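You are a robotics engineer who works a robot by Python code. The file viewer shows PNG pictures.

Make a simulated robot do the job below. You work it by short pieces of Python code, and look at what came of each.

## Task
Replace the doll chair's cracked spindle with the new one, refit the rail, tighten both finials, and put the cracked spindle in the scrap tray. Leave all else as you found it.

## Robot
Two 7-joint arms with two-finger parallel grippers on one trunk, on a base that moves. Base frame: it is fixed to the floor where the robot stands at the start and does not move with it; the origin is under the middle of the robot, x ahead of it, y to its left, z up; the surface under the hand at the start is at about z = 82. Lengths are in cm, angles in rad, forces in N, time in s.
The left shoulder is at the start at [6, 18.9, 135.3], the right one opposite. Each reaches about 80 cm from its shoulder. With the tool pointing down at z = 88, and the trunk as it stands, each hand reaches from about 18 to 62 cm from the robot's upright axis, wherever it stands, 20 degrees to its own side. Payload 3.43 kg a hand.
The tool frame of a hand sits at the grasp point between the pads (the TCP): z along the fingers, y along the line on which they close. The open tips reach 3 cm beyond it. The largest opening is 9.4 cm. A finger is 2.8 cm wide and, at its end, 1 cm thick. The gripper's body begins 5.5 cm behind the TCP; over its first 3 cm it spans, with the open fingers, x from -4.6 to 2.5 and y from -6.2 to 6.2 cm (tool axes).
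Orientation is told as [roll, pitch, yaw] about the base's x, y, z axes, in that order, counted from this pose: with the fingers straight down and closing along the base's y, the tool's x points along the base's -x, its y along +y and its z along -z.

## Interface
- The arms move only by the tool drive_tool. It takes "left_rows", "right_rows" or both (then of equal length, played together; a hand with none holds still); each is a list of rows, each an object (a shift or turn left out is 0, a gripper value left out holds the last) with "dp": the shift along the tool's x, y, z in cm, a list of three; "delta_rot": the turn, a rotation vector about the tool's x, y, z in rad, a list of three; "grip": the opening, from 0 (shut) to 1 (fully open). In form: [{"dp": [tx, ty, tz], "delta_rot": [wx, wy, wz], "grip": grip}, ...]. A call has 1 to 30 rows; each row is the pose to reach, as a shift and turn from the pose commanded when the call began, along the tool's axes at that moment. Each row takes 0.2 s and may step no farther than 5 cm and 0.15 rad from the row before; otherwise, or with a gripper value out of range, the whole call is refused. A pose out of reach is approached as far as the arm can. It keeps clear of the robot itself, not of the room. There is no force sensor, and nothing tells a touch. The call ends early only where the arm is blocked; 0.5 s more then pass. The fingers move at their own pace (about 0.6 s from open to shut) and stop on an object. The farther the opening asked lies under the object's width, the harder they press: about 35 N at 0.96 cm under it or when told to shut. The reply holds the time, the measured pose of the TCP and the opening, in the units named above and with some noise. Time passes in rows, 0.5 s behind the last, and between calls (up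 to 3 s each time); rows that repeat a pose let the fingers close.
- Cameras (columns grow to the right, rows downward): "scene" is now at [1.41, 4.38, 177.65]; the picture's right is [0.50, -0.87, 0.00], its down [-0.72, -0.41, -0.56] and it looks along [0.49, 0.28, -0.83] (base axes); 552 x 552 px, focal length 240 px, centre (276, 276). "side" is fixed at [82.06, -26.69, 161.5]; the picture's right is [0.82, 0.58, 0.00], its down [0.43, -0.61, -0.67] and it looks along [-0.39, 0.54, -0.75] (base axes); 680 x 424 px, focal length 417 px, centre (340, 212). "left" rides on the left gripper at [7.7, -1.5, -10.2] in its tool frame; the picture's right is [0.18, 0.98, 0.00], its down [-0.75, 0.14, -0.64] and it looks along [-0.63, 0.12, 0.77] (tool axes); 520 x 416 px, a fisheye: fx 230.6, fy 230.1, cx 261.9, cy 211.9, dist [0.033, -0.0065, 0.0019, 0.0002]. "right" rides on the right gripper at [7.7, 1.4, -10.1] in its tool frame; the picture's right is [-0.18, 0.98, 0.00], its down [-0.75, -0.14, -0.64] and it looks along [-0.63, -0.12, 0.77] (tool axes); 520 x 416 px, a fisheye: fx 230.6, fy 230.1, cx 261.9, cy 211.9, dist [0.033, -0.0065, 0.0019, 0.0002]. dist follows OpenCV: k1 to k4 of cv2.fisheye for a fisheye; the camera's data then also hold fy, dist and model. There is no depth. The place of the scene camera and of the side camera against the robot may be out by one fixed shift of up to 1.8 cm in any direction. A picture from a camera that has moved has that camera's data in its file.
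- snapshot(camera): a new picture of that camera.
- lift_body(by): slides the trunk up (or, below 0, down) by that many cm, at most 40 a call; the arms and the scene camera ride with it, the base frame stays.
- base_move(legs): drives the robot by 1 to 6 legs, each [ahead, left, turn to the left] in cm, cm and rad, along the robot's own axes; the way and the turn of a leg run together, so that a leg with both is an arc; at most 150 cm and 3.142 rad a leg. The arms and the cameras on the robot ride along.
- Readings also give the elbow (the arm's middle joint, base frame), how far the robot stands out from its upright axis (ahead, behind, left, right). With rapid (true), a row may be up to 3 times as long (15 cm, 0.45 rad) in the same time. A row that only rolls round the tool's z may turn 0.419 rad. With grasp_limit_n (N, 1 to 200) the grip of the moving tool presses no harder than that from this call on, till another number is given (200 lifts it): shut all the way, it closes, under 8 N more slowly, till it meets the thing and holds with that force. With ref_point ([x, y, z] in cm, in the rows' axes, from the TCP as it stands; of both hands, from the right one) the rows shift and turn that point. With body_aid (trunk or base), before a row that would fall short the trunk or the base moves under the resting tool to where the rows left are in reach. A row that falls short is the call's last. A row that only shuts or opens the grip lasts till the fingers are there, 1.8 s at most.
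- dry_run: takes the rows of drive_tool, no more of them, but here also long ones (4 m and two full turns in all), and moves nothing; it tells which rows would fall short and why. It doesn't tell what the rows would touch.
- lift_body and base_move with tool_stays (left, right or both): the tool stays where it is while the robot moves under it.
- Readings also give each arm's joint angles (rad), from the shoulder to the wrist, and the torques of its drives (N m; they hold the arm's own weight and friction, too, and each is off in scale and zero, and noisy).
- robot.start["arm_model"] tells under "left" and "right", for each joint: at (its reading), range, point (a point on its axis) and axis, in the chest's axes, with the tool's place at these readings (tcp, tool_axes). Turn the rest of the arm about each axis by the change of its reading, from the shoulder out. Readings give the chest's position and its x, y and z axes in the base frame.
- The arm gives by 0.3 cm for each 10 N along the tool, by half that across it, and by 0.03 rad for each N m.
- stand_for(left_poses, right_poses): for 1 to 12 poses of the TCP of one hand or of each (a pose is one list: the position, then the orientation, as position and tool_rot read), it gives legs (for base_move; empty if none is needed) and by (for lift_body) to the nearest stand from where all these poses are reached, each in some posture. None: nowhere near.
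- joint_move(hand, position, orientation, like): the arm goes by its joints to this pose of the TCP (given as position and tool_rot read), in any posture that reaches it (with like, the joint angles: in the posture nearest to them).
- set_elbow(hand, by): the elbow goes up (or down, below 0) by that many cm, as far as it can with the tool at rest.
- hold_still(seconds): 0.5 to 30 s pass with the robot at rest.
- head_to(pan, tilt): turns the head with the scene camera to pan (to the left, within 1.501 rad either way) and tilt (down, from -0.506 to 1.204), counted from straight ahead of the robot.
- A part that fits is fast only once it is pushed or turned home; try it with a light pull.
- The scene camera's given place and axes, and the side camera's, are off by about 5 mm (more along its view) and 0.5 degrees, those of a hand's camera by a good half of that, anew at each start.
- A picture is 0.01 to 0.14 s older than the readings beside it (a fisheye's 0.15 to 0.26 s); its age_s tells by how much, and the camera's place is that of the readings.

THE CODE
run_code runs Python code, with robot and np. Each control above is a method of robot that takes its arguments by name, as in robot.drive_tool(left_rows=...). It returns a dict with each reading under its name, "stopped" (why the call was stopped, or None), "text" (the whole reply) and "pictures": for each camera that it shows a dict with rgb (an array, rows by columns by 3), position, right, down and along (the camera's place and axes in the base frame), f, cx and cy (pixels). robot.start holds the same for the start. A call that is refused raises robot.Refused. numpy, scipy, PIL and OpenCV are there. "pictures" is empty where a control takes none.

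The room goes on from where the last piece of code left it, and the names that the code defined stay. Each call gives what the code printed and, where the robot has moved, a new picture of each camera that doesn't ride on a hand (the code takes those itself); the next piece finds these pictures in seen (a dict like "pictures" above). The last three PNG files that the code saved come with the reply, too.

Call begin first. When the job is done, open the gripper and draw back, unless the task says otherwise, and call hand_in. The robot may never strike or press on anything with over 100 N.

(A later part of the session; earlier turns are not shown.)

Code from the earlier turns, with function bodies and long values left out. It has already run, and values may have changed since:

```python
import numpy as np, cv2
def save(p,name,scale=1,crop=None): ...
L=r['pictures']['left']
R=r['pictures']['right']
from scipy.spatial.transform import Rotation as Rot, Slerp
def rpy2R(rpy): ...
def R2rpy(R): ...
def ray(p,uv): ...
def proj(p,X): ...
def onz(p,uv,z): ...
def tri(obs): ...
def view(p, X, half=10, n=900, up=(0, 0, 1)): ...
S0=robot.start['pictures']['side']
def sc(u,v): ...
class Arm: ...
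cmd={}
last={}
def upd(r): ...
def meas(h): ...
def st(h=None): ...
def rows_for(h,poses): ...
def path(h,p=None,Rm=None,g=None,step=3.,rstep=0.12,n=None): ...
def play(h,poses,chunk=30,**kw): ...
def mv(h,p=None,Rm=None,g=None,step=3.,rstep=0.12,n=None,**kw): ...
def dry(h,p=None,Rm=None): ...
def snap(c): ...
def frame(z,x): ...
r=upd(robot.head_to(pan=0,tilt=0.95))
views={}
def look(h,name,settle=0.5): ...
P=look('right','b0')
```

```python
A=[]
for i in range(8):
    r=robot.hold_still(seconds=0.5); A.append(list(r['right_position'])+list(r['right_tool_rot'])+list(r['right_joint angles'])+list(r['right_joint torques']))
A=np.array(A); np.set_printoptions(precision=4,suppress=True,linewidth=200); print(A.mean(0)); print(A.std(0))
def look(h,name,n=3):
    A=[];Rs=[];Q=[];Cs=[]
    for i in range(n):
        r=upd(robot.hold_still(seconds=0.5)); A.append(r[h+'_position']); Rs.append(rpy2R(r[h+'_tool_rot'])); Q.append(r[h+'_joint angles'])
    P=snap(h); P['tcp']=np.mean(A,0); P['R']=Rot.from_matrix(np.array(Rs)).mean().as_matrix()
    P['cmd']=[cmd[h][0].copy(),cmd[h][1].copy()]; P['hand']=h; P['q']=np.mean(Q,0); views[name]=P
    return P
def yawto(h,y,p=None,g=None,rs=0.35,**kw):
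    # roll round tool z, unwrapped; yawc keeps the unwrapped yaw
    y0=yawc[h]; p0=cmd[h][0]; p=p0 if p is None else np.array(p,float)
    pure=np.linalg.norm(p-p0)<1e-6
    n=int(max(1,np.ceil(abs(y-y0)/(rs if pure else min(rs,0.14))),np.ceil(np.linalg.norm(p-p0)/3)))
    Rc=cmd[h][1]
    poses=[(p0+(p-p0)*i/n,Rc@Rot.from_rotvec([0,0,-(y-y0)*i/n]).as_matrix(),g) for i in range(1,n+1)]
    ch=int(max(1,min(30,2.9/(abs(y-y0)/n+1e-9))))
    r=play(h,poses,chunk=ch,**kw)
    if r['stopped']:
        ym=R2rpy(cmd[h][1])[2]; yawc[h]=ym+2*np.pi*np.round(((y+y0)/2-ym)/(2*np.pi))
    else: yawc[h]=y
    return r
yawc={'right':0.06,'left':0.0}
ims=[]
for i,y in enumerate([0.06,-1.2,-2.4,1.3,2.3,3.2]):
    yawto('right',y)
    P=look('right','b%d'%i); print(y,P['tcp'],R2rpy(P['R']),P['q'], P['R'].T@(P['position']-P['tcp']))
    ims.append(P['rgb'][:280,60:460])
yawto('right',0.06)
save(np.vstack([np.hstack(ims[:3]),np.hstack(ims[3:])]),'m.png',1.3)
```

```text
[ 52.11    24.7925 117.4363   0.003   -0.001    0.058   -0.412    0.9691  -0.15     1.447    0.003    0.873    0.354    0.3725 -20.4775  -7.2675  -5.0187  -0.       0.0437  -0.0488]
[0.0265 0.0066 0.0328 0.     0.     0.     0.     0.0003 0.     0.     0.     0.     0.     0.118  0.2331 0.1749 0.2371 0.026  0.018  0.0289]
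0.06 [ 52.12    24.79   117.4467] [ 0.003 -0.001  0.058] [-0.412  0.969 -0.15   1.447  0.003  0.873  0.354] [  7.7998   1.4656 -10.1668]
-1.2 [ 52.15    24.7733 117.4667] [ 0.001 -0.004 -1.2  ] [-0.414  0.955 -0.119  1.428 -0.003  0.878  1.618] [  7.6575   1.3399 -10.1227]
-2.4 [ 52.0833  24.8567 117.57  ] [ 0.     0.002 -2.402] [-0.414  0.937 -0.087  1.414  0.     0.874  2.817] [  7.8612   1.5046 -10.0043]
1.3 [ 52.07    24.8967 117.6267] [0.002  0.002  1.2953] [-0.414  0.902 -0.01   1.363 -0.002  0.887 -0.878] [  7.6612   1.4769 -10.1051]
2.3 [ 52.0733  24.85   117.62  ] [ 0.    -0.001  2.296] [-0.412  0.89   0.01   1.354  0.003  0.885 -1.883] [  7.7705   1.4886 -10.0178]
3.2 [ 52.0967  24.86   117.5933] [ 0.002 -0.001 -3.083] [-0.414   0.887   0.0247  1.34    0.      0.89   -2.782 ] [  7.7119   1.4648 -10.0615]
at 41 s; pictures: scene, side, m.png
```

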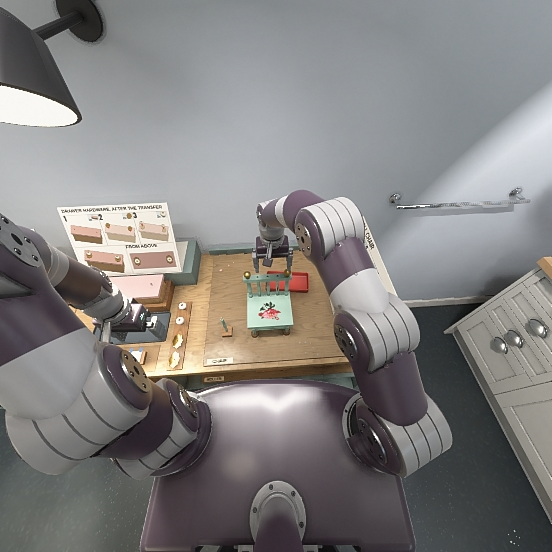

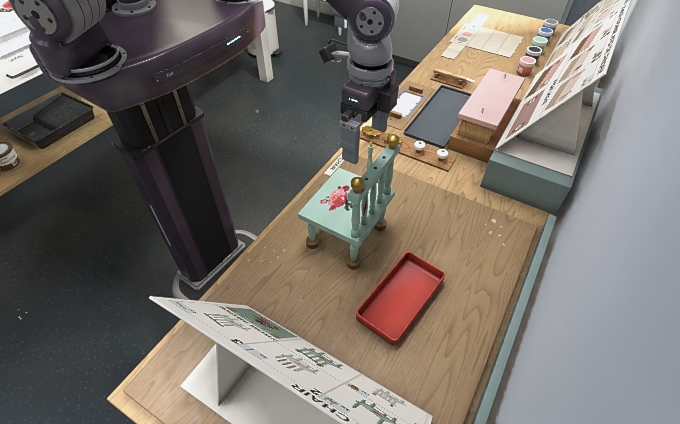

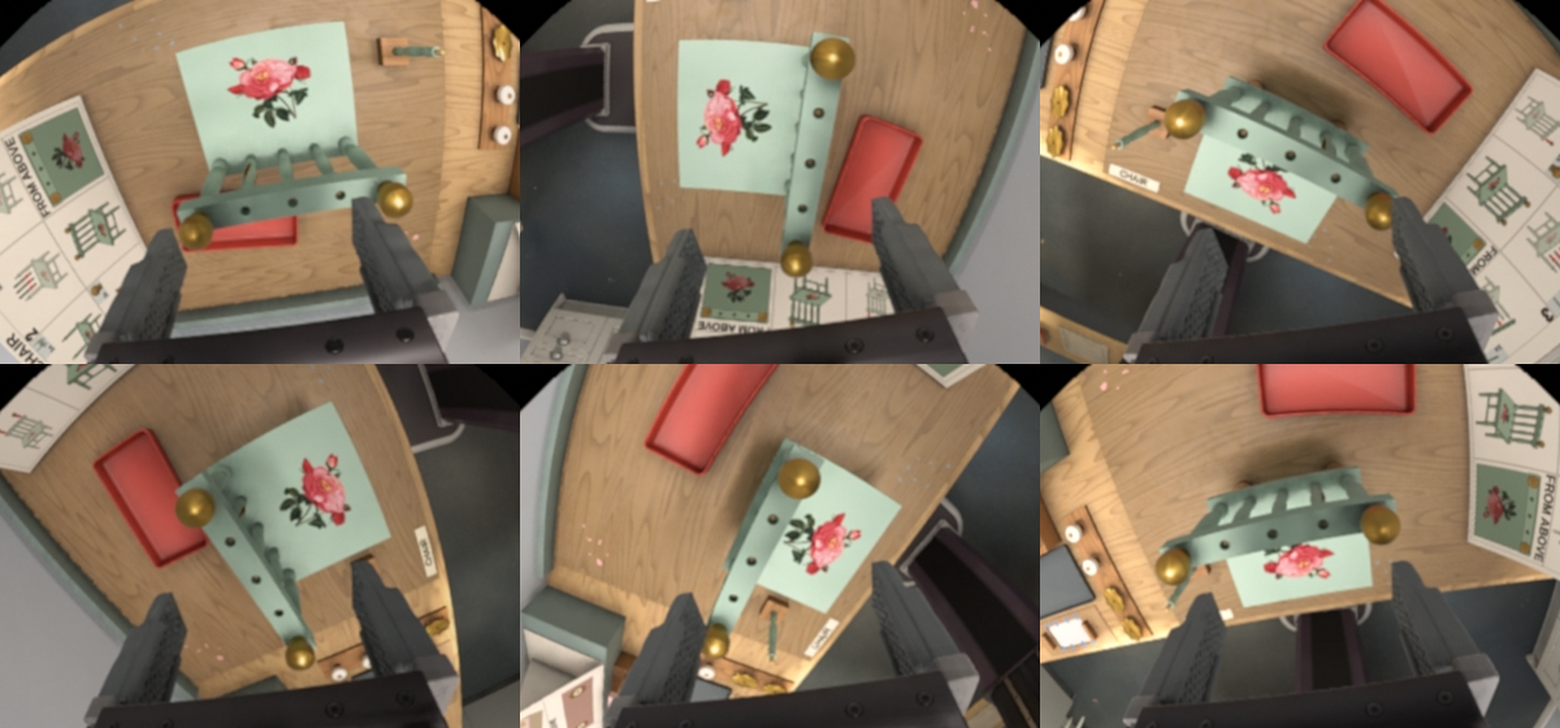

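```python
from scipy.optimize import least_squares
def nominal(P):
    Rm=P['R']; C=np.stack([P['right'],P['down'],P['along']],1)
    return Rm.T@(P['position']-P['tcp']), Rm.T@C
HE={}
ns=[nominal(views['b%d'%i]) for i in range(6)]
HE0={'right':(np.mean([n[0] for n in ns],0),Rot.from_matrix(np.array([n[1] for n in ns])).mean().as_matrix())}
print(HE0)
HE['right']=HE0['right']
def cam(P,he=None):
    t,C=he if he is not None else HE[P['hand']]
    Q=dict(P); Q['position']=P['tcp']+P['R']@t; M=P['R']@C
    Q['right'],Q['down'],Q['along']=M[:,0],M[:,1],M[:,2]; return Q
def ortho(Q,c,half=2.,n=200,ex=(0,-1,0),ey=(-1,0,0)):
    u,v=np.meshgrid((np.arange(n)-(n-1)/2)*2*half/n,(np.arange(n)-(n-1)/2)*2*half/n)
    X=np.array(c,float)+u[...,None]*np.array(ex,float)+v[...,None]*np.array(ey,float)
    m=proj(Q,X).astype(np.float32)
    return cv2.remap(Q['rgb'],m[...,0],m[...,1],cv2.INTER_CUBIC)
def mpx(i,u,v): return ((u/1.3-400*(i%3))+60,(v/1.3-280*(i//3)))
obs={}
H={'h1':[(246,210),(802,209),(1336,177),(230,541),(773,519),(1323,524)],
   'h2':[(293,202),(810,163),(1290,155),(256,580),(751,561),(1269,534)],
   'h3':[(341,195),(819,113),(1242,133),(279,613),(733,598),(1225,545)],
   'rose':[(262,76),(722,126),(1262,189),(328,485),(828,546),(1300,565)]}
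F={}
for k in H:
    F[k],e=tri([(cam(views['b%d'%i]),mpx(i,*H[k][i])) for i in range(6)]); print(k,F[k],np.array(e).ravel())
ims=[np.hstack([ortho(cam(views[n]),F[k],1.5 if k!='rose' else 5,150) for n in ['a1']+['b%d'%i for i in range(6)]]) for k in H]
save(np.vstack(ims),'m.png')
```

```text
{'right': (array([  7.7437,   1.4567, -10.0797]), array([[-0.1842, -0.7533, -0.6314],
       [ 0.9829, -0.1408, -0.1188],
       [ 0.0006, -0.6424,  0.7663]]))}
h1 [ 53.7444  23.3563 108.9343] [-1.1  0.2 -0.6 -0.5 -0.5  0.5 -0.6  0.2 -0.7 -0.1 -0.5 -0.2]
h2 [ 53.5178  26.7364 108.9946] [ 0.1  0.2 -0.6 -0.3 -0.6 -0.2 -0.3 -0.1 -0.7  0.5  1.4 -0.2]
h3 [ 53.2775  30.0013 109.0287] [-0.6  0.1 -1.3 -0.2 -0.2  0.3 -0.7 -0.1 -0.3  0.1 -1.  -0.1]
rose [45.5942 25.7612 97.7094] [ 1.1  0.8 -3.1 -2.   1.3  0.1 -2.1  2.9  1.8 -0.9  1.2 -0.1]
at 41 s; pictures: m.png
```

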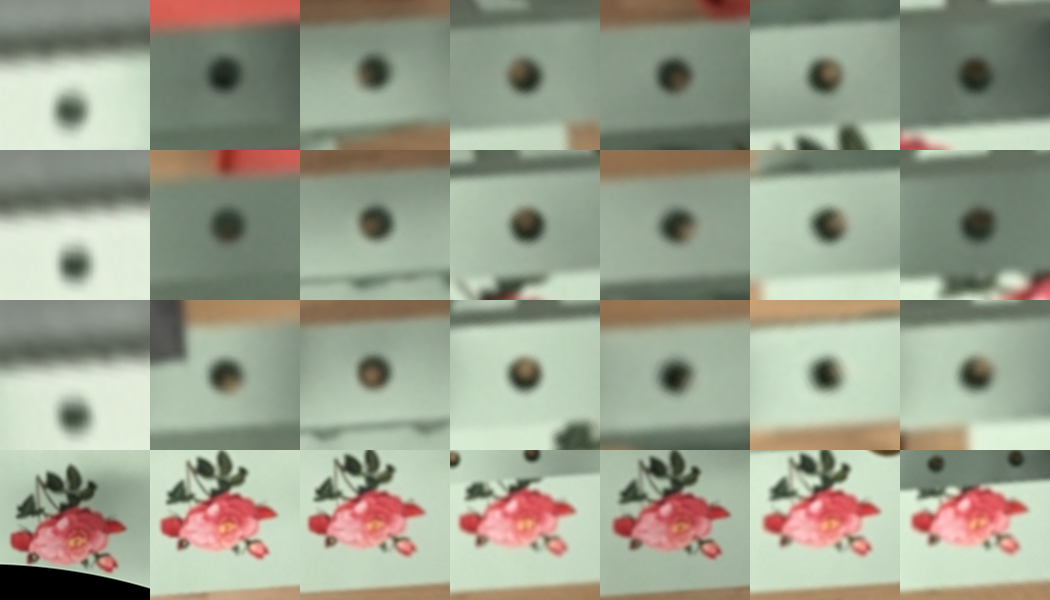

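```python
mv('right',(55,32,117),(0,0,0.06)); look('right','c0',2)
mv('right',(55,16,117),(0,0,0.06)); look('right','c1',2)
mv('right',(47,24,115),(0,0,0.06)); look('right','c2',2)
mv('right',(50,24,126),(0,0,0.06)); look('right','c3',2)
mv('right',(52,22,116),(0.4,0,0.06)); look('right','c4',2)
mv('right',(50,22,117),(0,0,0.06))
mv('right',(49,27,117),(-0.15,-0.25,0.06)); look('right','c5',2)
mv('right',(50,22,118),(0,0,0.06)); st('right')
names=['a1','a2']+['b%d'%i for i in range(6)]+['c%d'%i for i in range(6)]
for k in ('h1','h2','h3'): F[k][2]=108.3
ims=[np.hstack([ortho(cam(views[n]),F[k],1.5 if k!='rose' else 5,110) for n in names]) for k in H]
save(np.vstack(ims),'m.png')
```

```text
right at [ 53.36  27.95 117.06] [0.001, -0.004, 0.061] err [-1.64 -4.05  0.06] rerr [ 0.1 -0.4  0.1] open 9.44
right at [ 53.53  11.88 117.2 ] [0.003, -0.004, 0.061] err [-1.47 -4.12  0.2 ] rerr [ 0.3 -0.4  0.1] open 9.44
right at [ 45.46  19.85 115.06] [0.003, -0.004, 0.061] err [-1.54 -4.15  0.06] rerr [ 0.3 -0.4  0.1] open 9.44
right at [ 48.35  19.85 126.15] [0.003, -0.004, 0.061] err [-1.65 -4.15  0.15] rerr [ 0.3 -0.4  0.1] open 9.44
right at [ 50.41  17.75 116.34] [0.405, -0.004, 0.063] err [-1.59 -4.25  0.34] rerr [ 0.5 -0.4  0.3] open 9.44
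right at [ 48.28  17.94 117.12] [0.0, -0.006, 0.062] err [-1.72 -4.06  0.12] rerr [ 0.  -0.6  0.2] open 9.44
right at [ 47.22  22.93 117.09] [-0.15, -0.252, 0.061] err [-1.78 -4.07  0.09] rerr [ 0.  -0.2  0.1] open 9.44
right at [ 48.33  17.92 118.24] [0.005, -0.007, 0.062] err [-1.67 -4.08  0.24] rerr [ 0.5 -0.7  0.2] open 9.44
right [48.33, 17.92, 118.24] [0.005, -0.007, 0.062] open 9.44 q [-0.3, 0.628, 0.199, 1.583, 0.005, 0.721, 0.239] tq [0.23, -17.32, -6.95, -4.89, -0.1, 0.0, 0.0] elb [28.24, 11.38, 156.48]
at 58 s; pictures: scene, side, m.png
```

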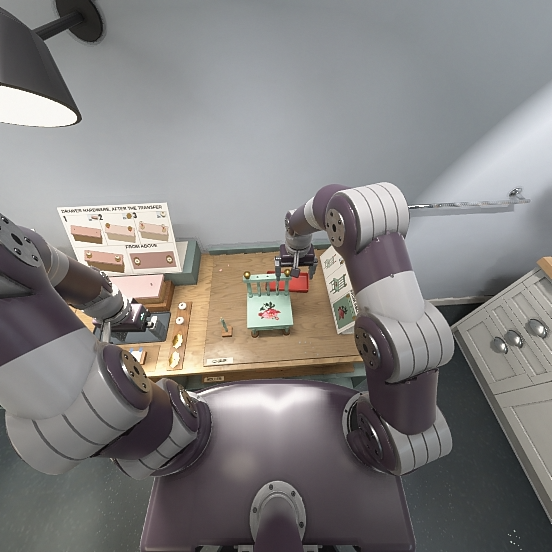

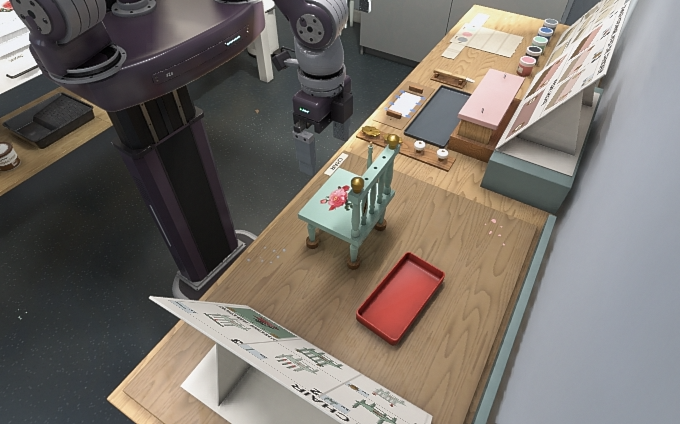

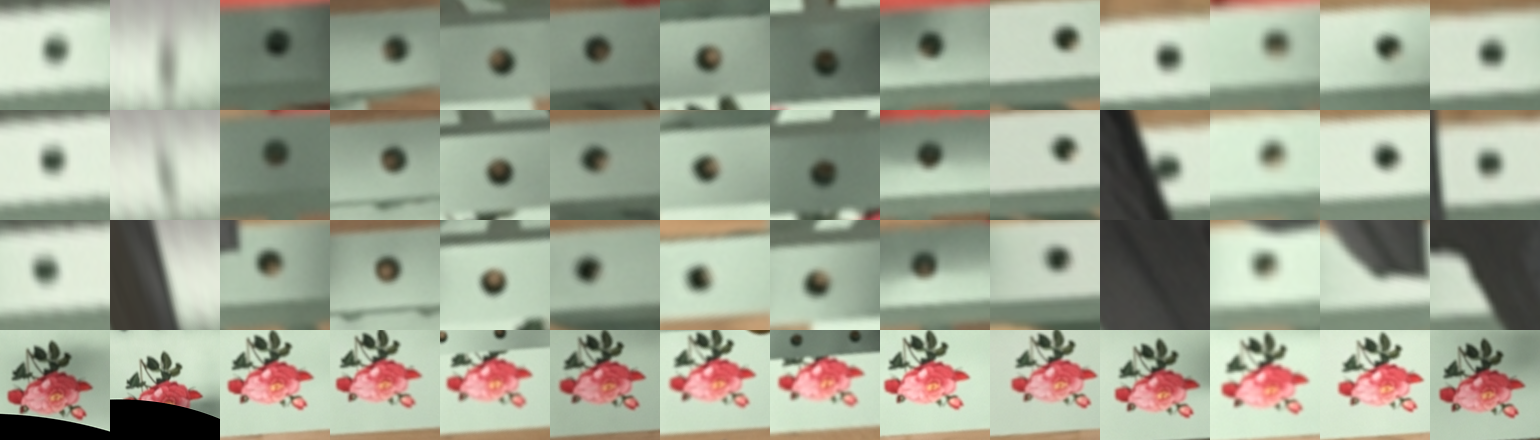

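```python
cmd['right']=list(meas('right'))
dry('right',(55,32,117),(0,0,0.06))
dry('right',(53.3,33.5,112),(0,0,0.06))
print(last['text'])
```

```text
right hand would fall short: row 4 (row 4: joint 6 at its end (1 is at the shoulder); short by 4.0 cm and 0.0 rad; no clear posture reaches the last pose from here; it does with the base 10.0 cm ahead and 0.0 to the left; it does with the tool turned by [0.262, 0.017, 0.0] rad about the base axes; with body_aid the robot looks for a place from which the rows are in reach)
every row is in reach
clock: 58.3
left_position: [26.82, 58.18, 121.67]
left_tool_rot: [-0.002, 0.002, 0.004]
left_opening: 9.39
left_joint angles: [0.649, 0.08, 0.314, 2.269, 0.002, 0.48, -0.651]
left_joint torques: [-0.79, -7.3, -6.59, -3.56, -0.05, -0.04, -0.04]
left_elbow: [14.08, 48.59, 164.63]
right_position: [48.33, 17.92, 118.24]
right_tool_rot: [0.005, -0.007, 0.062]
right_opening: 9.44
right_joint angles: [-0.3, 0.628, 0.199, 1.583, 0.005, 0.721, 0.239]
right_joint torques: [0.23, -17.32, -6.95, -4.89, -0.1, 0.0, 0.0]
right_elbow: [28.24, 11.38, 156.48]
right joints allow a turn about the tool's z of: [2.793, -3.142]
trunk travel left (down, up): [-92.6, 6.4]
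robot x, y, heading: [-0.03, 23.18, 0.005]
stands out: [53.3, 23.0, 41.0, 27.0]
chest position: [0.16, 23.43, 135.37]
chest axes: [[1.0, 0.0031, -0.0013], [-0.0031, 1.0, -0.0008], [0.0013, 0.0008, 1.0]]
head pan, tilt: [0.0, 0.949]
at 58 s; pictures: scene, side
```

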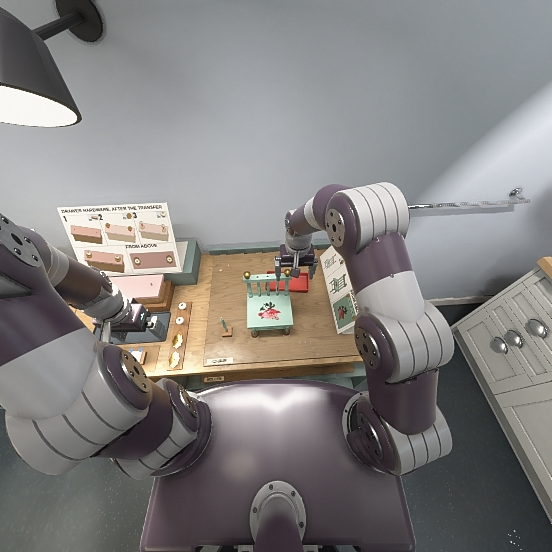

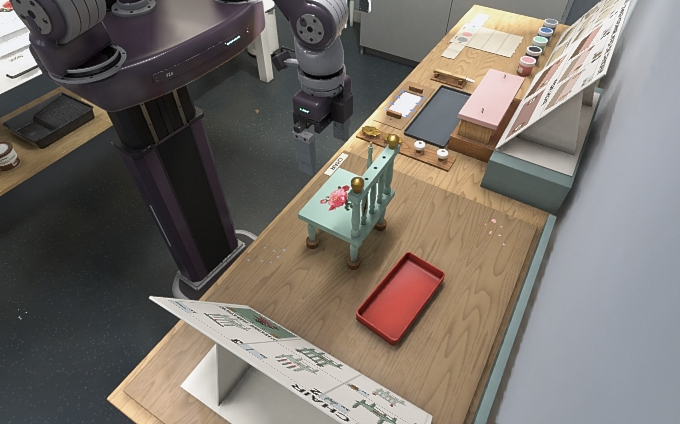

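```python
class Short(Exception): pass
def play(h,poses,chunk=30,tol=0.8,**kw):
    for i in range(0,len(poses),chunk):
        ps=poses[i:i+chunk]
        r=upd(robot.drive_tool(**{h+'_rows':rows_for(h,ps)},**kw))
        pm,Rm=meas(h); e=np.linalg.norm(pm-ps[-1][0]); er=Rot.from_matrix(Rm@ps[-1][1].T).magnitude()
        extra=[l for l in r['text'].split('\n') if 'short' in l or 'block' in l or 'stop' in l]
        if r['stopped'] or extra:
            print('STOPPED',r['stopped']); print(r['text'])
            cmd[h]=list(meas(h)); raise Short()
        cmd[h]=[ps[-1][0].copy(),ps[-1][1].copy()]
        if e>tol or er>0.08:
            print('OFF',e,er); print(r['text']); raise Short()
    return r
for z in (5,10,20): print('base front',z,onz(L,(190,49),z),onz(L,(230,40),z),onz(R,(250,46),z))
for z in (0,20,60): print('bench low edge',z,onz(L,(200,67),z),onz(L,(250,67),z))
save(seen['side'],'s.png',3,(150,180,330,330))
```

```text
base front 5 [23.4819 -3.3619  5.    ] [16.846  16.6261  5.    ] [24.3397  0.1638  5.    ]
base front 10 [23.3202 -1.9123 10.    ] [16.9459 17.2875 10.    ] [24.4518  0.3887 10.    ]
base front 20 [22.9967  0.9869 20.    ] [17.1457 18.6104 20.    ] [24.676   0.8383 20.    ]
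bench low edge 0 [33.3425  1.8256  0.    ] [29.9541 28.7403  0.    ]
bench low edge 20 [31.2237  6.6169 20.    ] [28.3495 29.4474 20.    ]
bench low edge 60 [26.9863 16.1994 60.    ] [25.1404 30.8616 60.    ]
at 58 s; pictures: s.png
```

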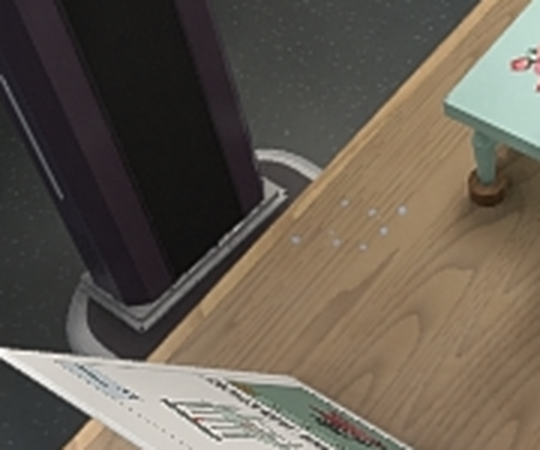

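```python
def hole_center(Q,c,rad=0.36,half=1.0,n=100):
    im=ortho(Q,c,half,n).astype(np.float32)
    g=im[...,1]-0.0*im[...,0]
    g=np.minimum(im[...,1],im[...,2]*1.0+ (im[...,1]-im[...,2]).min())  
    g=im[...,2]
    s=2*half/n; r=rad/s; m=int(r*1.6)
    yy,xx=np.mgrid[-m:m+1,-m:m+1]; d=np.hypot(xx,yy)
    T=(1/(1+np.exp(-(d-r)/2.0))).astype(np.float32)
    res=cv2.matchTemplate(g,T,cv2.TM_CCOEFF_NORMED)
    return subpeak(res,m,n,s,c,Q)
def subpeak(res,m,n,s,c,Q):
    _,mx,_,(x,y)=cv2.minMaxLoc(res)
    if not(0<x<res.shape[1]-1 and 0<y<res.shape[0]-1): return None,0
    dx=0.5*(res[y,x-1]-res[y,x+1])/(res[y,x-1]-2*res[y,x]+res[y,x+1]); dy=0.5*(res[y-1,x]-res[y+1,x])/(res[y-1,x]-2*res[y,x]+res[y+1,x])
    u=(x+dx+m-(n-1)/2)*s; v=(y+dy+m-(n-1)/2)*s
    X=np.array(c)+u*np.array([0,-1,0])+v*np.array([-1,0,0])
    return proj(Q,X),mx
def patch_match(Q,c,T,s,srch=1.2):
    n=T.shape[0]+2*int(srch/s); im=ortho(Q,c,n*s/2,n).astype(np.float32)
    res=cv2.matchTemplate(im,T,cv2.TM_CCOEFF_NORMED)
    return subpeak(res,(T.shape[0]-1)/2,n,s,c,Q)
def collect(names,T):
    ob=[]
    for nme in names:
        Q=cam(views[nme])
        for k in ('h1','h2','h3'):
            if nme=='a2': continue
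            uv,sc_=hole_center(Q,F[k])
            if sc_>0.8: ob.append((nme,k,uv))
        for k in T:
            uv,sc_=patch_match(Q,F[k],T[k],0.04)
            if sc_>0.88: ob.append((nme,k,uv))
    return ob
def ba(ob,hand,fixF=False):
    keys=sorted({k for _,k,_ in ob}); t0,C0_=HE0[hand]
    def un(x): return (t0+x[:3],Rot.from_rotvec(x[3:6]).as_matrix()@C0_),{k:x[6+3*i:9+3*i] for i,k in enumerate(keys)}
    def res(x):
        he,G=un(x); cs={n:cam(views[n],he) for n in {o[0] for o in ob}}
        return np.concatenate([proj(cs[n],G[k])-uv for n,k,uv in ob]+[x[:3]/0.3*0.3,x[3:6]/0.005*0.3])
    s=least_squares(res,np.concatenate([np.zeros(6)]+[F[k] for k in keys]),loss='soft_l1',f_scale=0.5)
    he,G=un(s.x); e=res(s.x)[:-6].reshape(-1,2)
    print('rms',np.sqrt((e**2).mean()),'n',len(ob),'dx',s.x[:6])
    return he,G,e
F['rose']=np.array([45.2,25.8,96.5]); F['bud']=np.array([43.2,23.3,96.5]); F['leaf']=np.array([48.6,26.0,96.5]); F['bud2']=np.array([44.8,29,96.5])
for it in range(4):
    Qr=cam(views['c0']); T={k:ortho(Qr,F[k],1.6,80).astype(np.float32) for k in ('rose','bud','leaf','bud2')}
    ob=collect(names,T); he,G,e=ba(ob,'right'); HE['right']=he; F.update(G)
for k in F: print(k,F[k])
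for n in names: 
    ee=np.array([e[i] for i,o in enumerate(ob) if o[0]==n]); print(n,len(ee),ee.mean(0) if len(ee) else '')
ims=[np.hstack([ortho(cam(views[n]),F[k],1.5 if k!='rose' else 5,110) for n in names]) for k in H]
save(np.vstack(ims),'m.png'); print(HE)
```

```text
rms 0.28347776835840577 n 79 dx [ 0.7434  0.0372 -0.4997 -0.0004 -0.0027 -0.007 ]
rms 0.2888023894137617 n 84 dx [ 0.6748  0.0238 -0.4545 -0.0007 -0.0012 -0.0068]
rms 0.2886351134093744 n 84 dx [ 0.6748  0.0246 -0.455  -0.0007 -0.0012 -0.0068]
rms 0.28838426304118786 n 84 dx [ 0.6751  0.0248 -0.4553 -0.0007 -0.0012 -0.0068]
h1 [ 53.8694  23.2566 107.8566]
h2 [ 53.6037  26.8538 107.8705]
h3 [ 53.3315  30.4479 107.8917]
rose [44.6153 25.5391 94.9364]
bud [42.4826 22.8053 94.9529]
leaf [48.3363 25.7987 94.9595]
bud2 [44.2038 28.956  94.9626]
a1 5 [-0.2658  0.361 ]
a2 1 [-0.1264 -0.3706]
b0 7 [ 0.1248 -0.3677]
b1 7 [-0.5693 -0.1106]
b2 6 [ 0.2483 -0.2214]
b3 7 [-0.014  -0.0645]
b4 7 [ 0.0941 -0.0318]
b5 6 [-0.0126  0.0213]
c0 7 [-0.0721  0.1482]
c1 7 [-0.2361 -0.0014]
c2 5 [ 0.4667 -0.0135]
c3 7 [0.2485 0.1379]
c4 6 [-0.3858 -0.1173]
c5 6 [0.3826 0.6735]
{'right': (array([  8.4188,   1.4815, -10.535 ]), array([[-0.1776, -0.7535, -0.6331],
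       [ 0.9841, -0.1362, -0.114 ],
       [-0.0003, -0.6432,  0.7657]]))}
at 58 s; pictures: m.png
```

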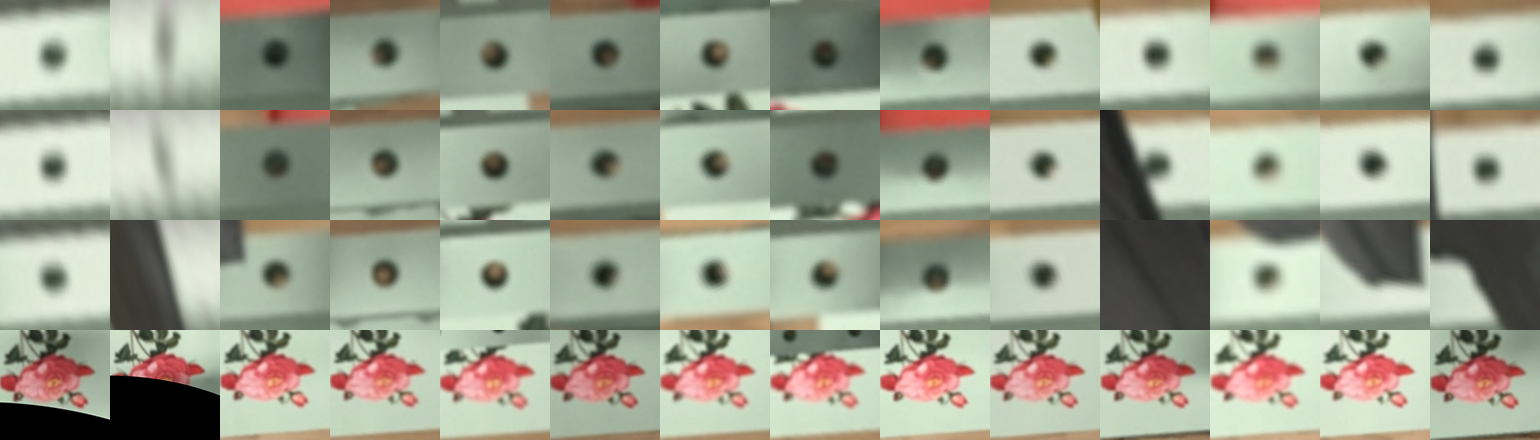

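```python
np.set_printoptions(precision=3,suppress=True,linewidth=200)
CY=np.arctan2(F['h1'][0]-F['h3'][0],F['h3'][1]-F['h1'][1]); print(CY)
U=np.array([-np.sin(CY),np.cos(CY),0]); W=np.array([np.cos(CY),np.sin(CY),0]); Z=np.array([0,0,1.])
O=(F['h1']+F['h2']+F['h3'])/3; O[2]=0
def ch(w,u,z): return O+w*W+u*U+z*Z
def toch(X): d=np.array(X)-O; return np.array([d@W,d@U,d[2]])
def plane(Q,c,ex,ey,hx,hy,ppc=50,grid=1.,lab=None):
    nx,ny=int(2*hx*ppc),int(2*hy*ppc)
    u,v=np.meshgrid((np.arange(nx)-nx/2)/ppc,(np.arange(ny)-ny/2)/ppc)
    X=np.array(c,float)+u[...,None]*np.array(ex,float)+v[...,None]*np.array(ey,float)
    m=proj(Q,X).astype(np.float32)
    im=cv2.remap(Q['rgb'],m[...,0],m[...,1],cv2.INTER_CUBIC)
    if grid:
        ov=im.copy()
        for i in range(-int(hx/grid),int(hx/grid)+1): cv2.line(ov,(int(nx/2+i*grid*ppc),0),(int(nx/2+i*grid*ppc),ny),(255,0,0) if i==0 else (0,0,255),1)
        for i in range(-int(hy/grid),int(hy/grid)+1): cv2.line(ov,(0,int(ny/2+i*grid*ppc)),(nx,int(ny/2+i*grid*ppc)),(255,0,0) if i==0 else (0,0,255),1)
        im=cv2.addWeighted(im,0.65,ov,0.35,0)
    return im
save(plane(cam(views['a2']),ch(0,0,103),-U,-Z,10,10),'v.png')
ims=[np.hstack([plane(cam(views[n]),ch(0,u,110.2),-U,-W,2,2,45) for n in ['b0','b1','b2','b3','b4','b5','c0','c1']]) for u in (-7.2,7.2)]
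save(np.vstack(ims),'m.png')
```

```text
0.07466728320637177
at 58 s; pictures: v.png, m.png
```

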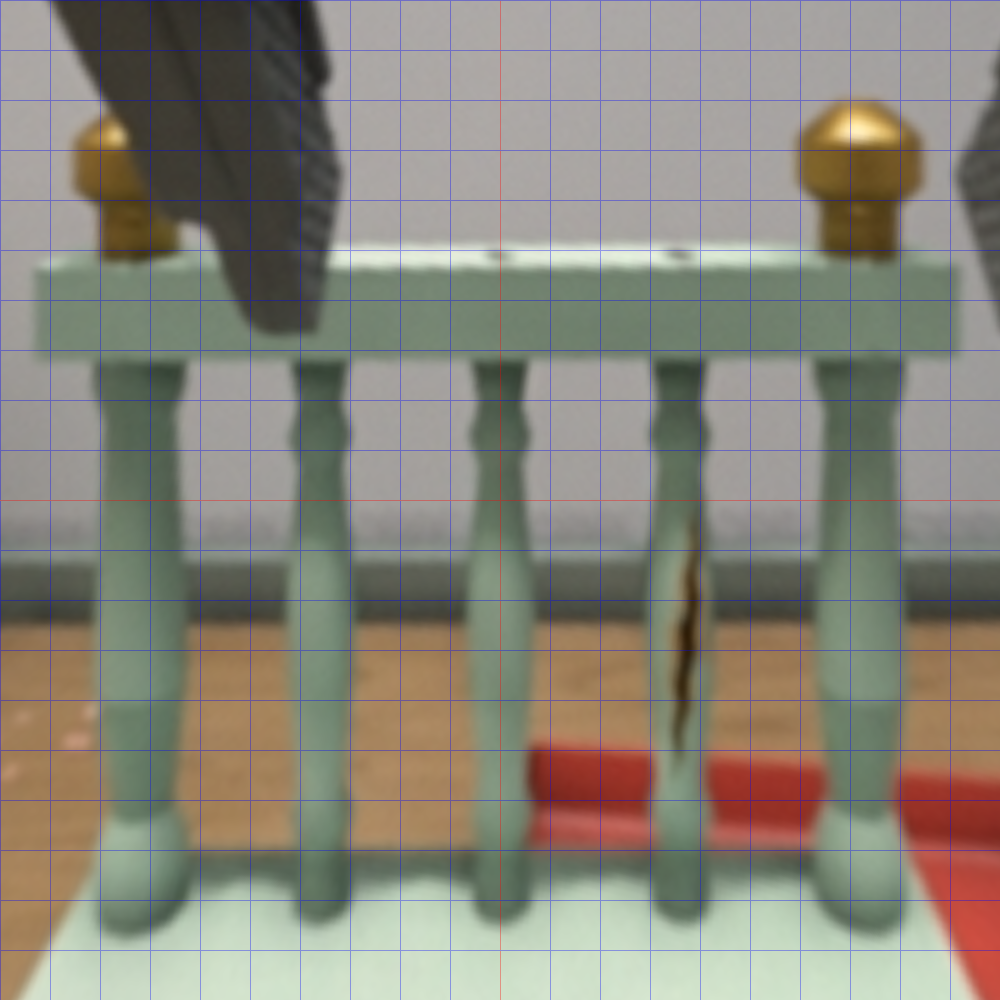

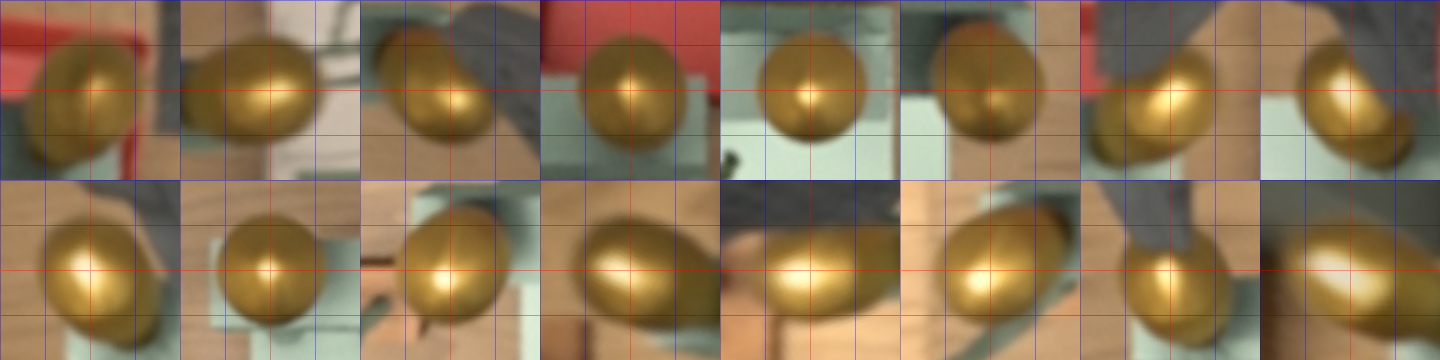

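```python
mv('right',(40,-2,120),(0,0,0.06))
r=upd(robot.lift_body(by=5)); print(r['trunk travel left (down, up)'],r['chest position'])
for h in cmd: cmd[h]=[meas(h)[0],cmd[h][1]]
mv('left',(42,42,122),(0,0,0.07)); yawc['left']=0.07
mv('left',(52,28,117.5)); st('left')
for i,y in enumerate([0.07,1.2,2.2,-1.2,-2.2,-3.0]):
    yawto('left',y); look('left','lb%d'%i,2)
yawto('left',0.07)
st('left')
```

```text
right at [ 40.1   -2.13 119.76] [0.004, 0.001, 0.06] err [ 0.1  -0.13 -0.24] rerr [ 0.4  0.1 -0. ] open 9.44
[-97.6, 1.4] [0.12, 23.46, 140.27]
left at [ 41.73  42.15 121.96] [0.005, 0.002, 0.068] err [-0.27  0.15 -0.04] rerr [ 0.5  0.2 -0.2] open 9.39
left at [ 51.74  28.06 117.47] [0.009, 0.0, 0.068] err [-0.26  0.06 -0.03] rerr [ 0.9  0.1 -0.2] open 9.39
left [51.74, 28.06, 117.47] [0.009, 0.0, 0.068] open 9.39 q [-0.305, 0.84, 0.197, 1.374, -0.009, 0.733, 0.379] tq [-0.32, -16.56, -9.43, -4.2, 0.07, -0.14, -0.09] elb [31.83, 34.01, 155.83]
left [51.82, 28.19, 117.49] [0.0, -0.002, 0.071] open 9.39 q [-0.302, 0.799, 0.295, 1.323, -0.002, 0.721, 0.37] tq [-0.99, -15.79, -9.98, -4.32, -0.01, -0.06, -0.07] elb [31.69, 34.14, 156.3]
at 83 s; pictures: scene, side
```

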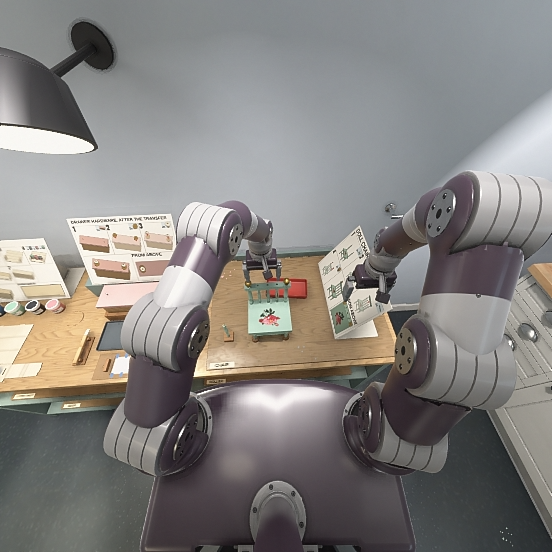

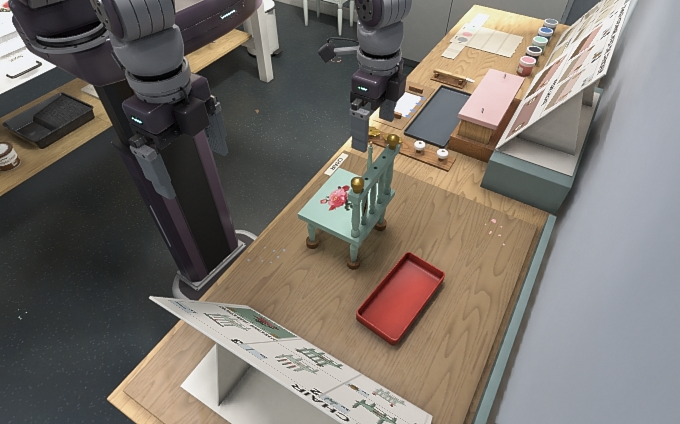

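```python
mv('left',(55,36,117),(0,0,0.07)); look('left','lc0',2)
mv('left',(55,27,116),(0,0,0.07)); look('left','lc1',2)
mv('left',(47,27,115),(0,0,0.07)); look('left','lc2',2)
mv('left',(50,28,126),(0,0,0.07)); look('left','lc3',2)
mv('left',(52,30,116),(-0.4,0,0.07)); look('left','lc4',2)
mv('left',(50,28,118),(0,0,0.07))
mv('left',(48,27,116),(0,-0.45,0.07)); look('left','lc5',2)
mv('left',(48,36,118),(0,0,0.07)); look('left','lc6',2); st('left')
lnames=['lb%d'%i for i in range(6)]+['lc%d'%i for i in range(7)]
ns=[nominal(views[n]) for n in lnames]
HE0['left']=(np.mean([n[0] for n in ns],0),Rot.from_matrix(np.array([n[1] for n in ns])).mean().as_matrix()); HE['left']=HE0['left']
FR={k:v.copy() for k,v in F.items()}
for it in range(4):
    Qr=cam(views['c0']); T={k:cv2.GaussianBlur(ortho(Qr,FR[k],1.6,80).astype(np.float32),(0,0),2) for k in ('rose','bud','leaf','bud2')}
    ob=collect(lnames,T); he,G,e=ba(ob,'left'); HE['left']=he; F.update(G)
FL={k:v.copy() for k,v in F.items()}
for k in F: print(k,F[k],F[k]-FR[k])
for n in lnames: 
    ee=np.array([e[i] for i,o in enumerate(ob) if o[0]==n]); print(n,len(ee),ee.mean(0) if len(ee) else '')
ims=[np.hstack([ortho(cam(views[n]),F[k],1.5 if k!='rose' else 5,110) for n in lnames]) for k in H]
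save(np.vstack(ims),'m.png'); print(HE)
save(views['lc6'],'l.png',2)
```

```text
left at [ 54.76  36.07 116.91] [0.001, -0.002, 0.071] err [-0.24  0.07 -0.09] rerr [ 0.1 -0.2  0.1] open 9.39
left at [ 54.78  27.15 115.9 ] [0.004, -0.002, 0.069] err [-0.22  0.15 -0.1 ] rerr [ 0.4 -0.2 -0.1] open 9.39
left at [ 46.84  27.15 114.94] [0.004, -0.002, 0.069] err [-0.16  0.15 -0.06] rerr [ 0.4 -0.2 -0.1] open 9.39
left at [ 49.86  28.18 126.07] [0.002, -0.002, 0.069] err [-0.14  0.18  0.07] rerr [ 0.2 -0.2 -0.1] open 9.39
left at [ 51.89  30.09 115.95] [-0.399, 0.002, 0.065] err [-0.11  0.09 -0.05] rerr [ 0.1  0.2 -0.5] open 9.39
left at [ 49.91  27.86 118.03] [0.0, 0.001, 0.071] err [-0.09 -0.14  0.03] rerr [-0.   0.1  0.1] open 9.39
left at [ 47.74  27.07 116.07] [0.004, -0.451, 0.066] err [-0.26  0.07  0.07] rerr [ 0.4 -0.1 -0.2] open 9.39
left at [ 47.95  35.94 118.01] [0.005, -0.002, 0.07] err [-0.05 -0.06  0.01] rerr [ 0.5 -0.2  0. ] open 9.39
left [47.91, 35.9, 118.04] [0.005, -0.002, 0.07] open 9.39 q [-0.152, 0.813, -0.005, 1.803, -0.009, 0.527, 0.225] tq [-0.42, -14.61, -8.44, -3.91, 0.02, -0.06, -0.04] elb [30.74, 38.55, 160.07]
rms 0.5716396964990081 n 85 dx [ 0.091 -0.226 -0.221 -0.005  0.004 -0.009]
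rms 0.5725163064885866 n 85 dx [ 0.092 -0.225 -0.224 -0.005  0.004 -0.009]
rms 0.57266351668096 n 85 dx [ 0.092 -0.226 -0.224 -0.005  0.004 -0.009]
rms 0.5726978215135526 n 85 dx [ 0.093 -0.226 -0.223 -0.005  0.003 -0.009]
h1 [ 53.841  23.272 108.172] [-0.028  0.015  0.316]
h2 [ 53.569  26.846 108.158] [-0.035 -0.008  0.287]
h3 [ 53.302  30.421 108.2  ] [-0.03  -0.027  0.308]
rose [44.623 25.537 95.301] [ 0.007 -0.002  0.365]
bud [42.455 22.768 95.266] [-0.027 -0.037  0.313]
leaf [48.339 25.812 95.325] [0.003 0.013 0.365]
bud2 [44.204 28.947 95.252] [ 0.    -0.009  0.29 ]
lb0 7 [-0.42   0.782]
lb1 7 [-0.433 -0.224]
lb2 6 [-0.427  0.769]
lb3 7 [0.734 0.567]
lb4 7 [ 0.09  -0.069]
lb5 6 [0.005 0.303]
lc0 6 [ 0.231 -0.582]
lc1 6 [-0.776 -0.608]
lc2 7 [0.832 0.465]
lc3 7 [-0.236 -0.743]
lc4 7 [ 0.821 -0.647]
lc5 6 [-0.37   0.393]
lc6 6 [ 0.38  -0.672]
{'right': (array([  8.419,   1.481, -10.535]), array([[-0.178, -0.753, -0.633],
       [ 0.984, -0.136, -0.114],
       [-0.   , -0.643,  0.766]])), 'left': (array([  7.799,  -1.646, -10.429]), array([[ 0.193, -0.754, -0.628],
       [ 0.981,  0.145,  0.127],
       [-0.005, -0.64 ,  0.768]]))}
at 103 s; pictures: scene, side, m.png, l.png
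```

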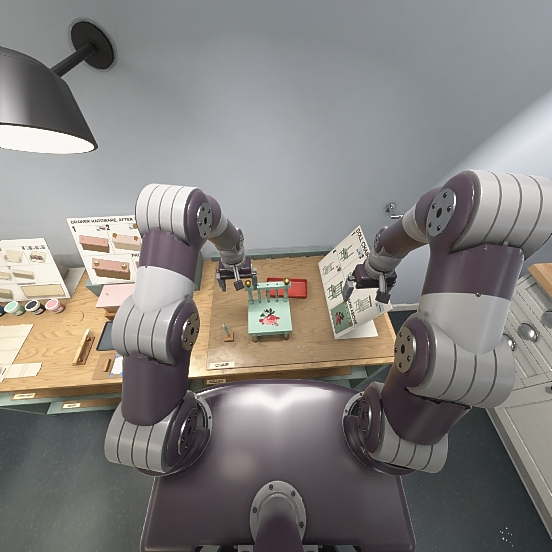

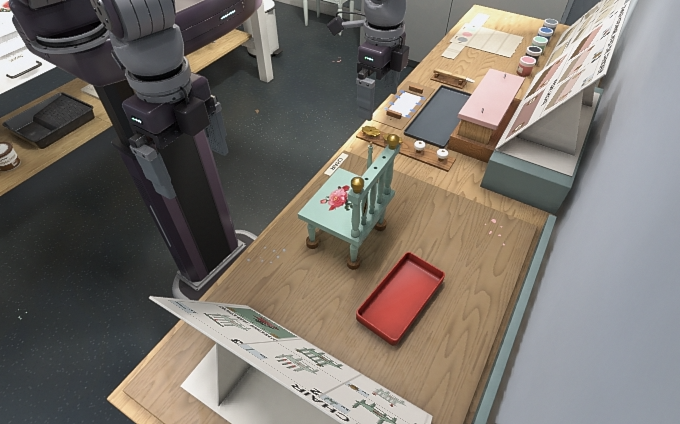

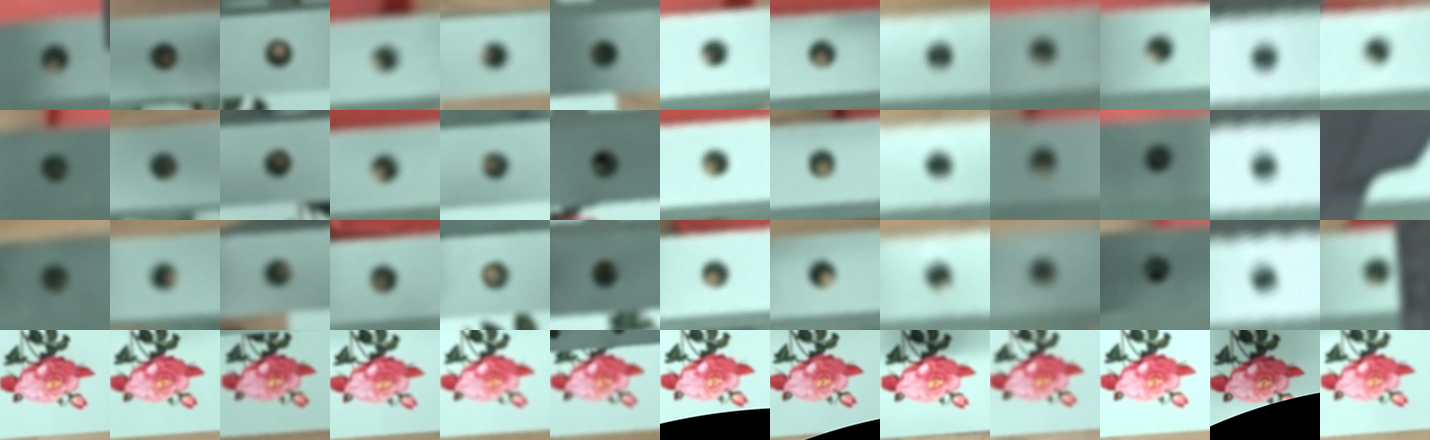

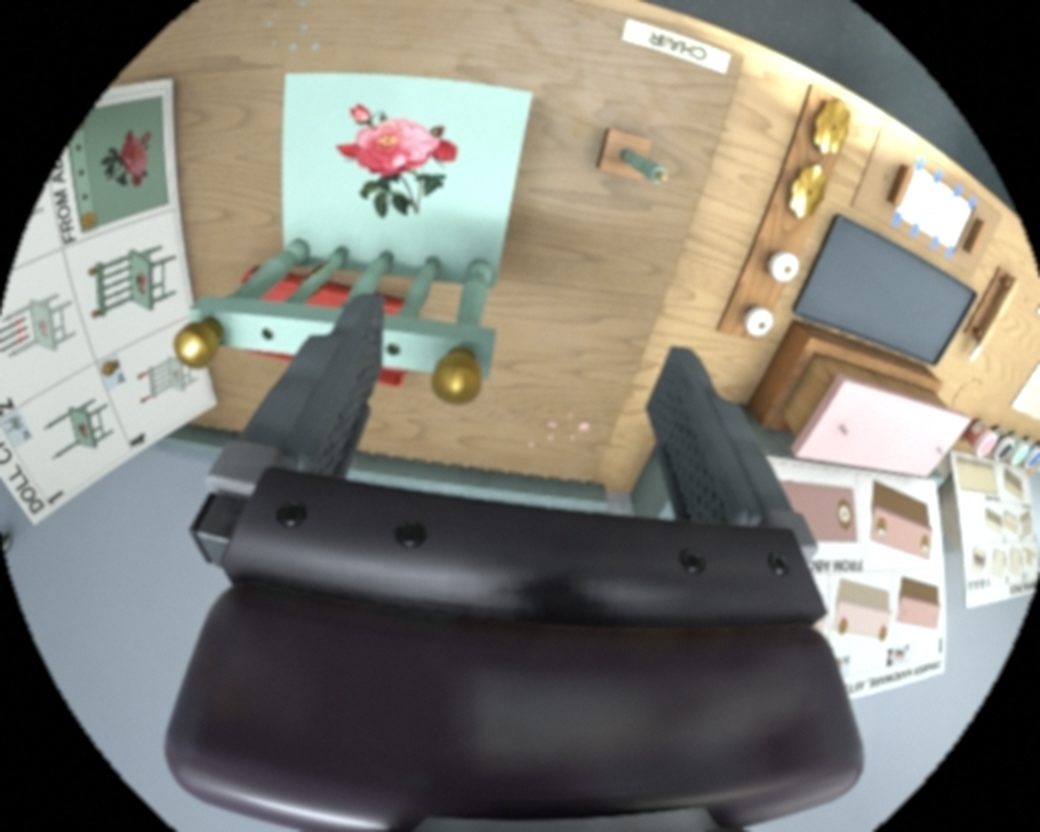

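```python
def tcam(P):
    Q=dict(P); Q['tcp']=np.zeros(3); Q['R']=np.eye(3); return cam(Q)
ims=[]
for n,op in (('a1',9.44),('lc6',9.39)):
    Q=tcam(views[n])
    for s in (-1,1): ims.append(plane(Q,(0,s*op/2,0),(1,0,0),(0,0,1),3,5,60))
save(np.hstack(ims),'m.png')
```

```text
at 103 s; pictures: m.png
```

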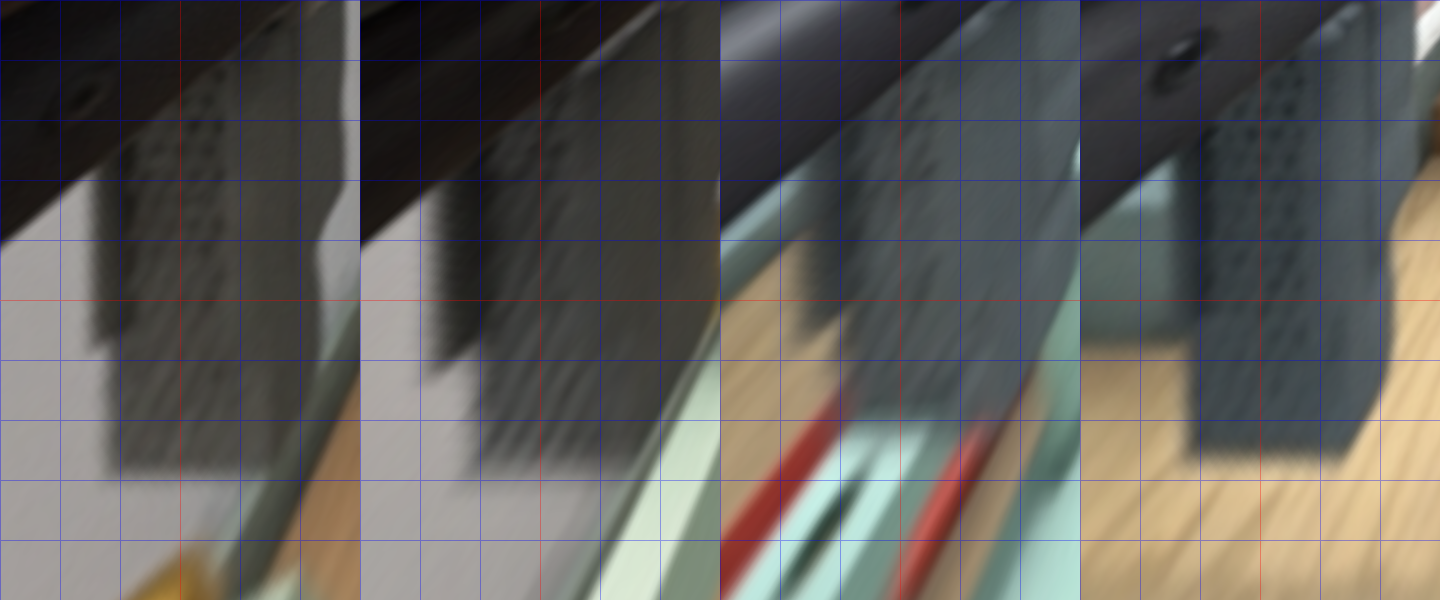

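```python
HE['right']=(HE['right'][0]+np.array([0,0,0.07]),HE['right'][1])
F={k:v-np.array([0,0,0.07]) for k,v in FR.items()}
t0,C0_=HE0['left']
def un(x): return (t0+x[:3],Rot.from_rotvec(x[3:6]).as_matrix()@C0_)
def res(x):
    he=un(x); cs={n:cam(views[n],he) for n in lnames}
    return np.concatenate([proj(cs[n],F[k])-uv for n,k,uv in ob])
s=least_squares(res,np.zeros(6),loss='soft_l1'); print(s.x,np.sqrt((res(s.x)**2).mean())); HE['left']=un(s.x)
ZR=107.8; ZS=94.88
ims=[]
for n,op in (('a1',9.44),('lc6',9.39)):
    Q=tcam(views[n])
    for s in (-1,1): ims.append(plane(Q,(0,s*op/2,1),(1,0,0),(0,0,1),3,3,40))
save(np.hstack(ims),'m.png')
X,e=tri([(cam(views['lc6']),(330.5,88)),(cam(views['b0']),(399.5,39))]); print(X,e)
X,e=tri([(cam(views['lc6']),(311.5,20)),(cam(views['b2']),mpx(2,1110,164))]); print(X,e)
mv('left',(42,46,108),(0,0,0.07))
mv('left',(41,46,101),(0,0,0.07)); P=look('left','s0',2); save(P,'l.png',2)
```

```text
[ 0.113 -0.228  0.097 -0.005  0.004 -0.009] 0.710141800975193
[42.254 43.643 97.939] [array([-0. , -0.1]), array([0. , 0.1])]
[36.314 42.071 94.735] [array([16.5, 21.6]), array([12.3, 17.1])]
left at [ 41.68  46.28 107.98] [0.003, -0.002, 0.07] err [-0.32  0.28 -0.02] rerr [ 0.3 -0.2  0. ] open 9.39
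left at [ 40.92  46.09 101.06] [0.005, -0.002, 0.07] err [-0.08  0.09  0.06] rerr [ 0.5 -0.2  0. ] open 9.39
at 107 s; pictures: scene, side, m.png, l.png
```

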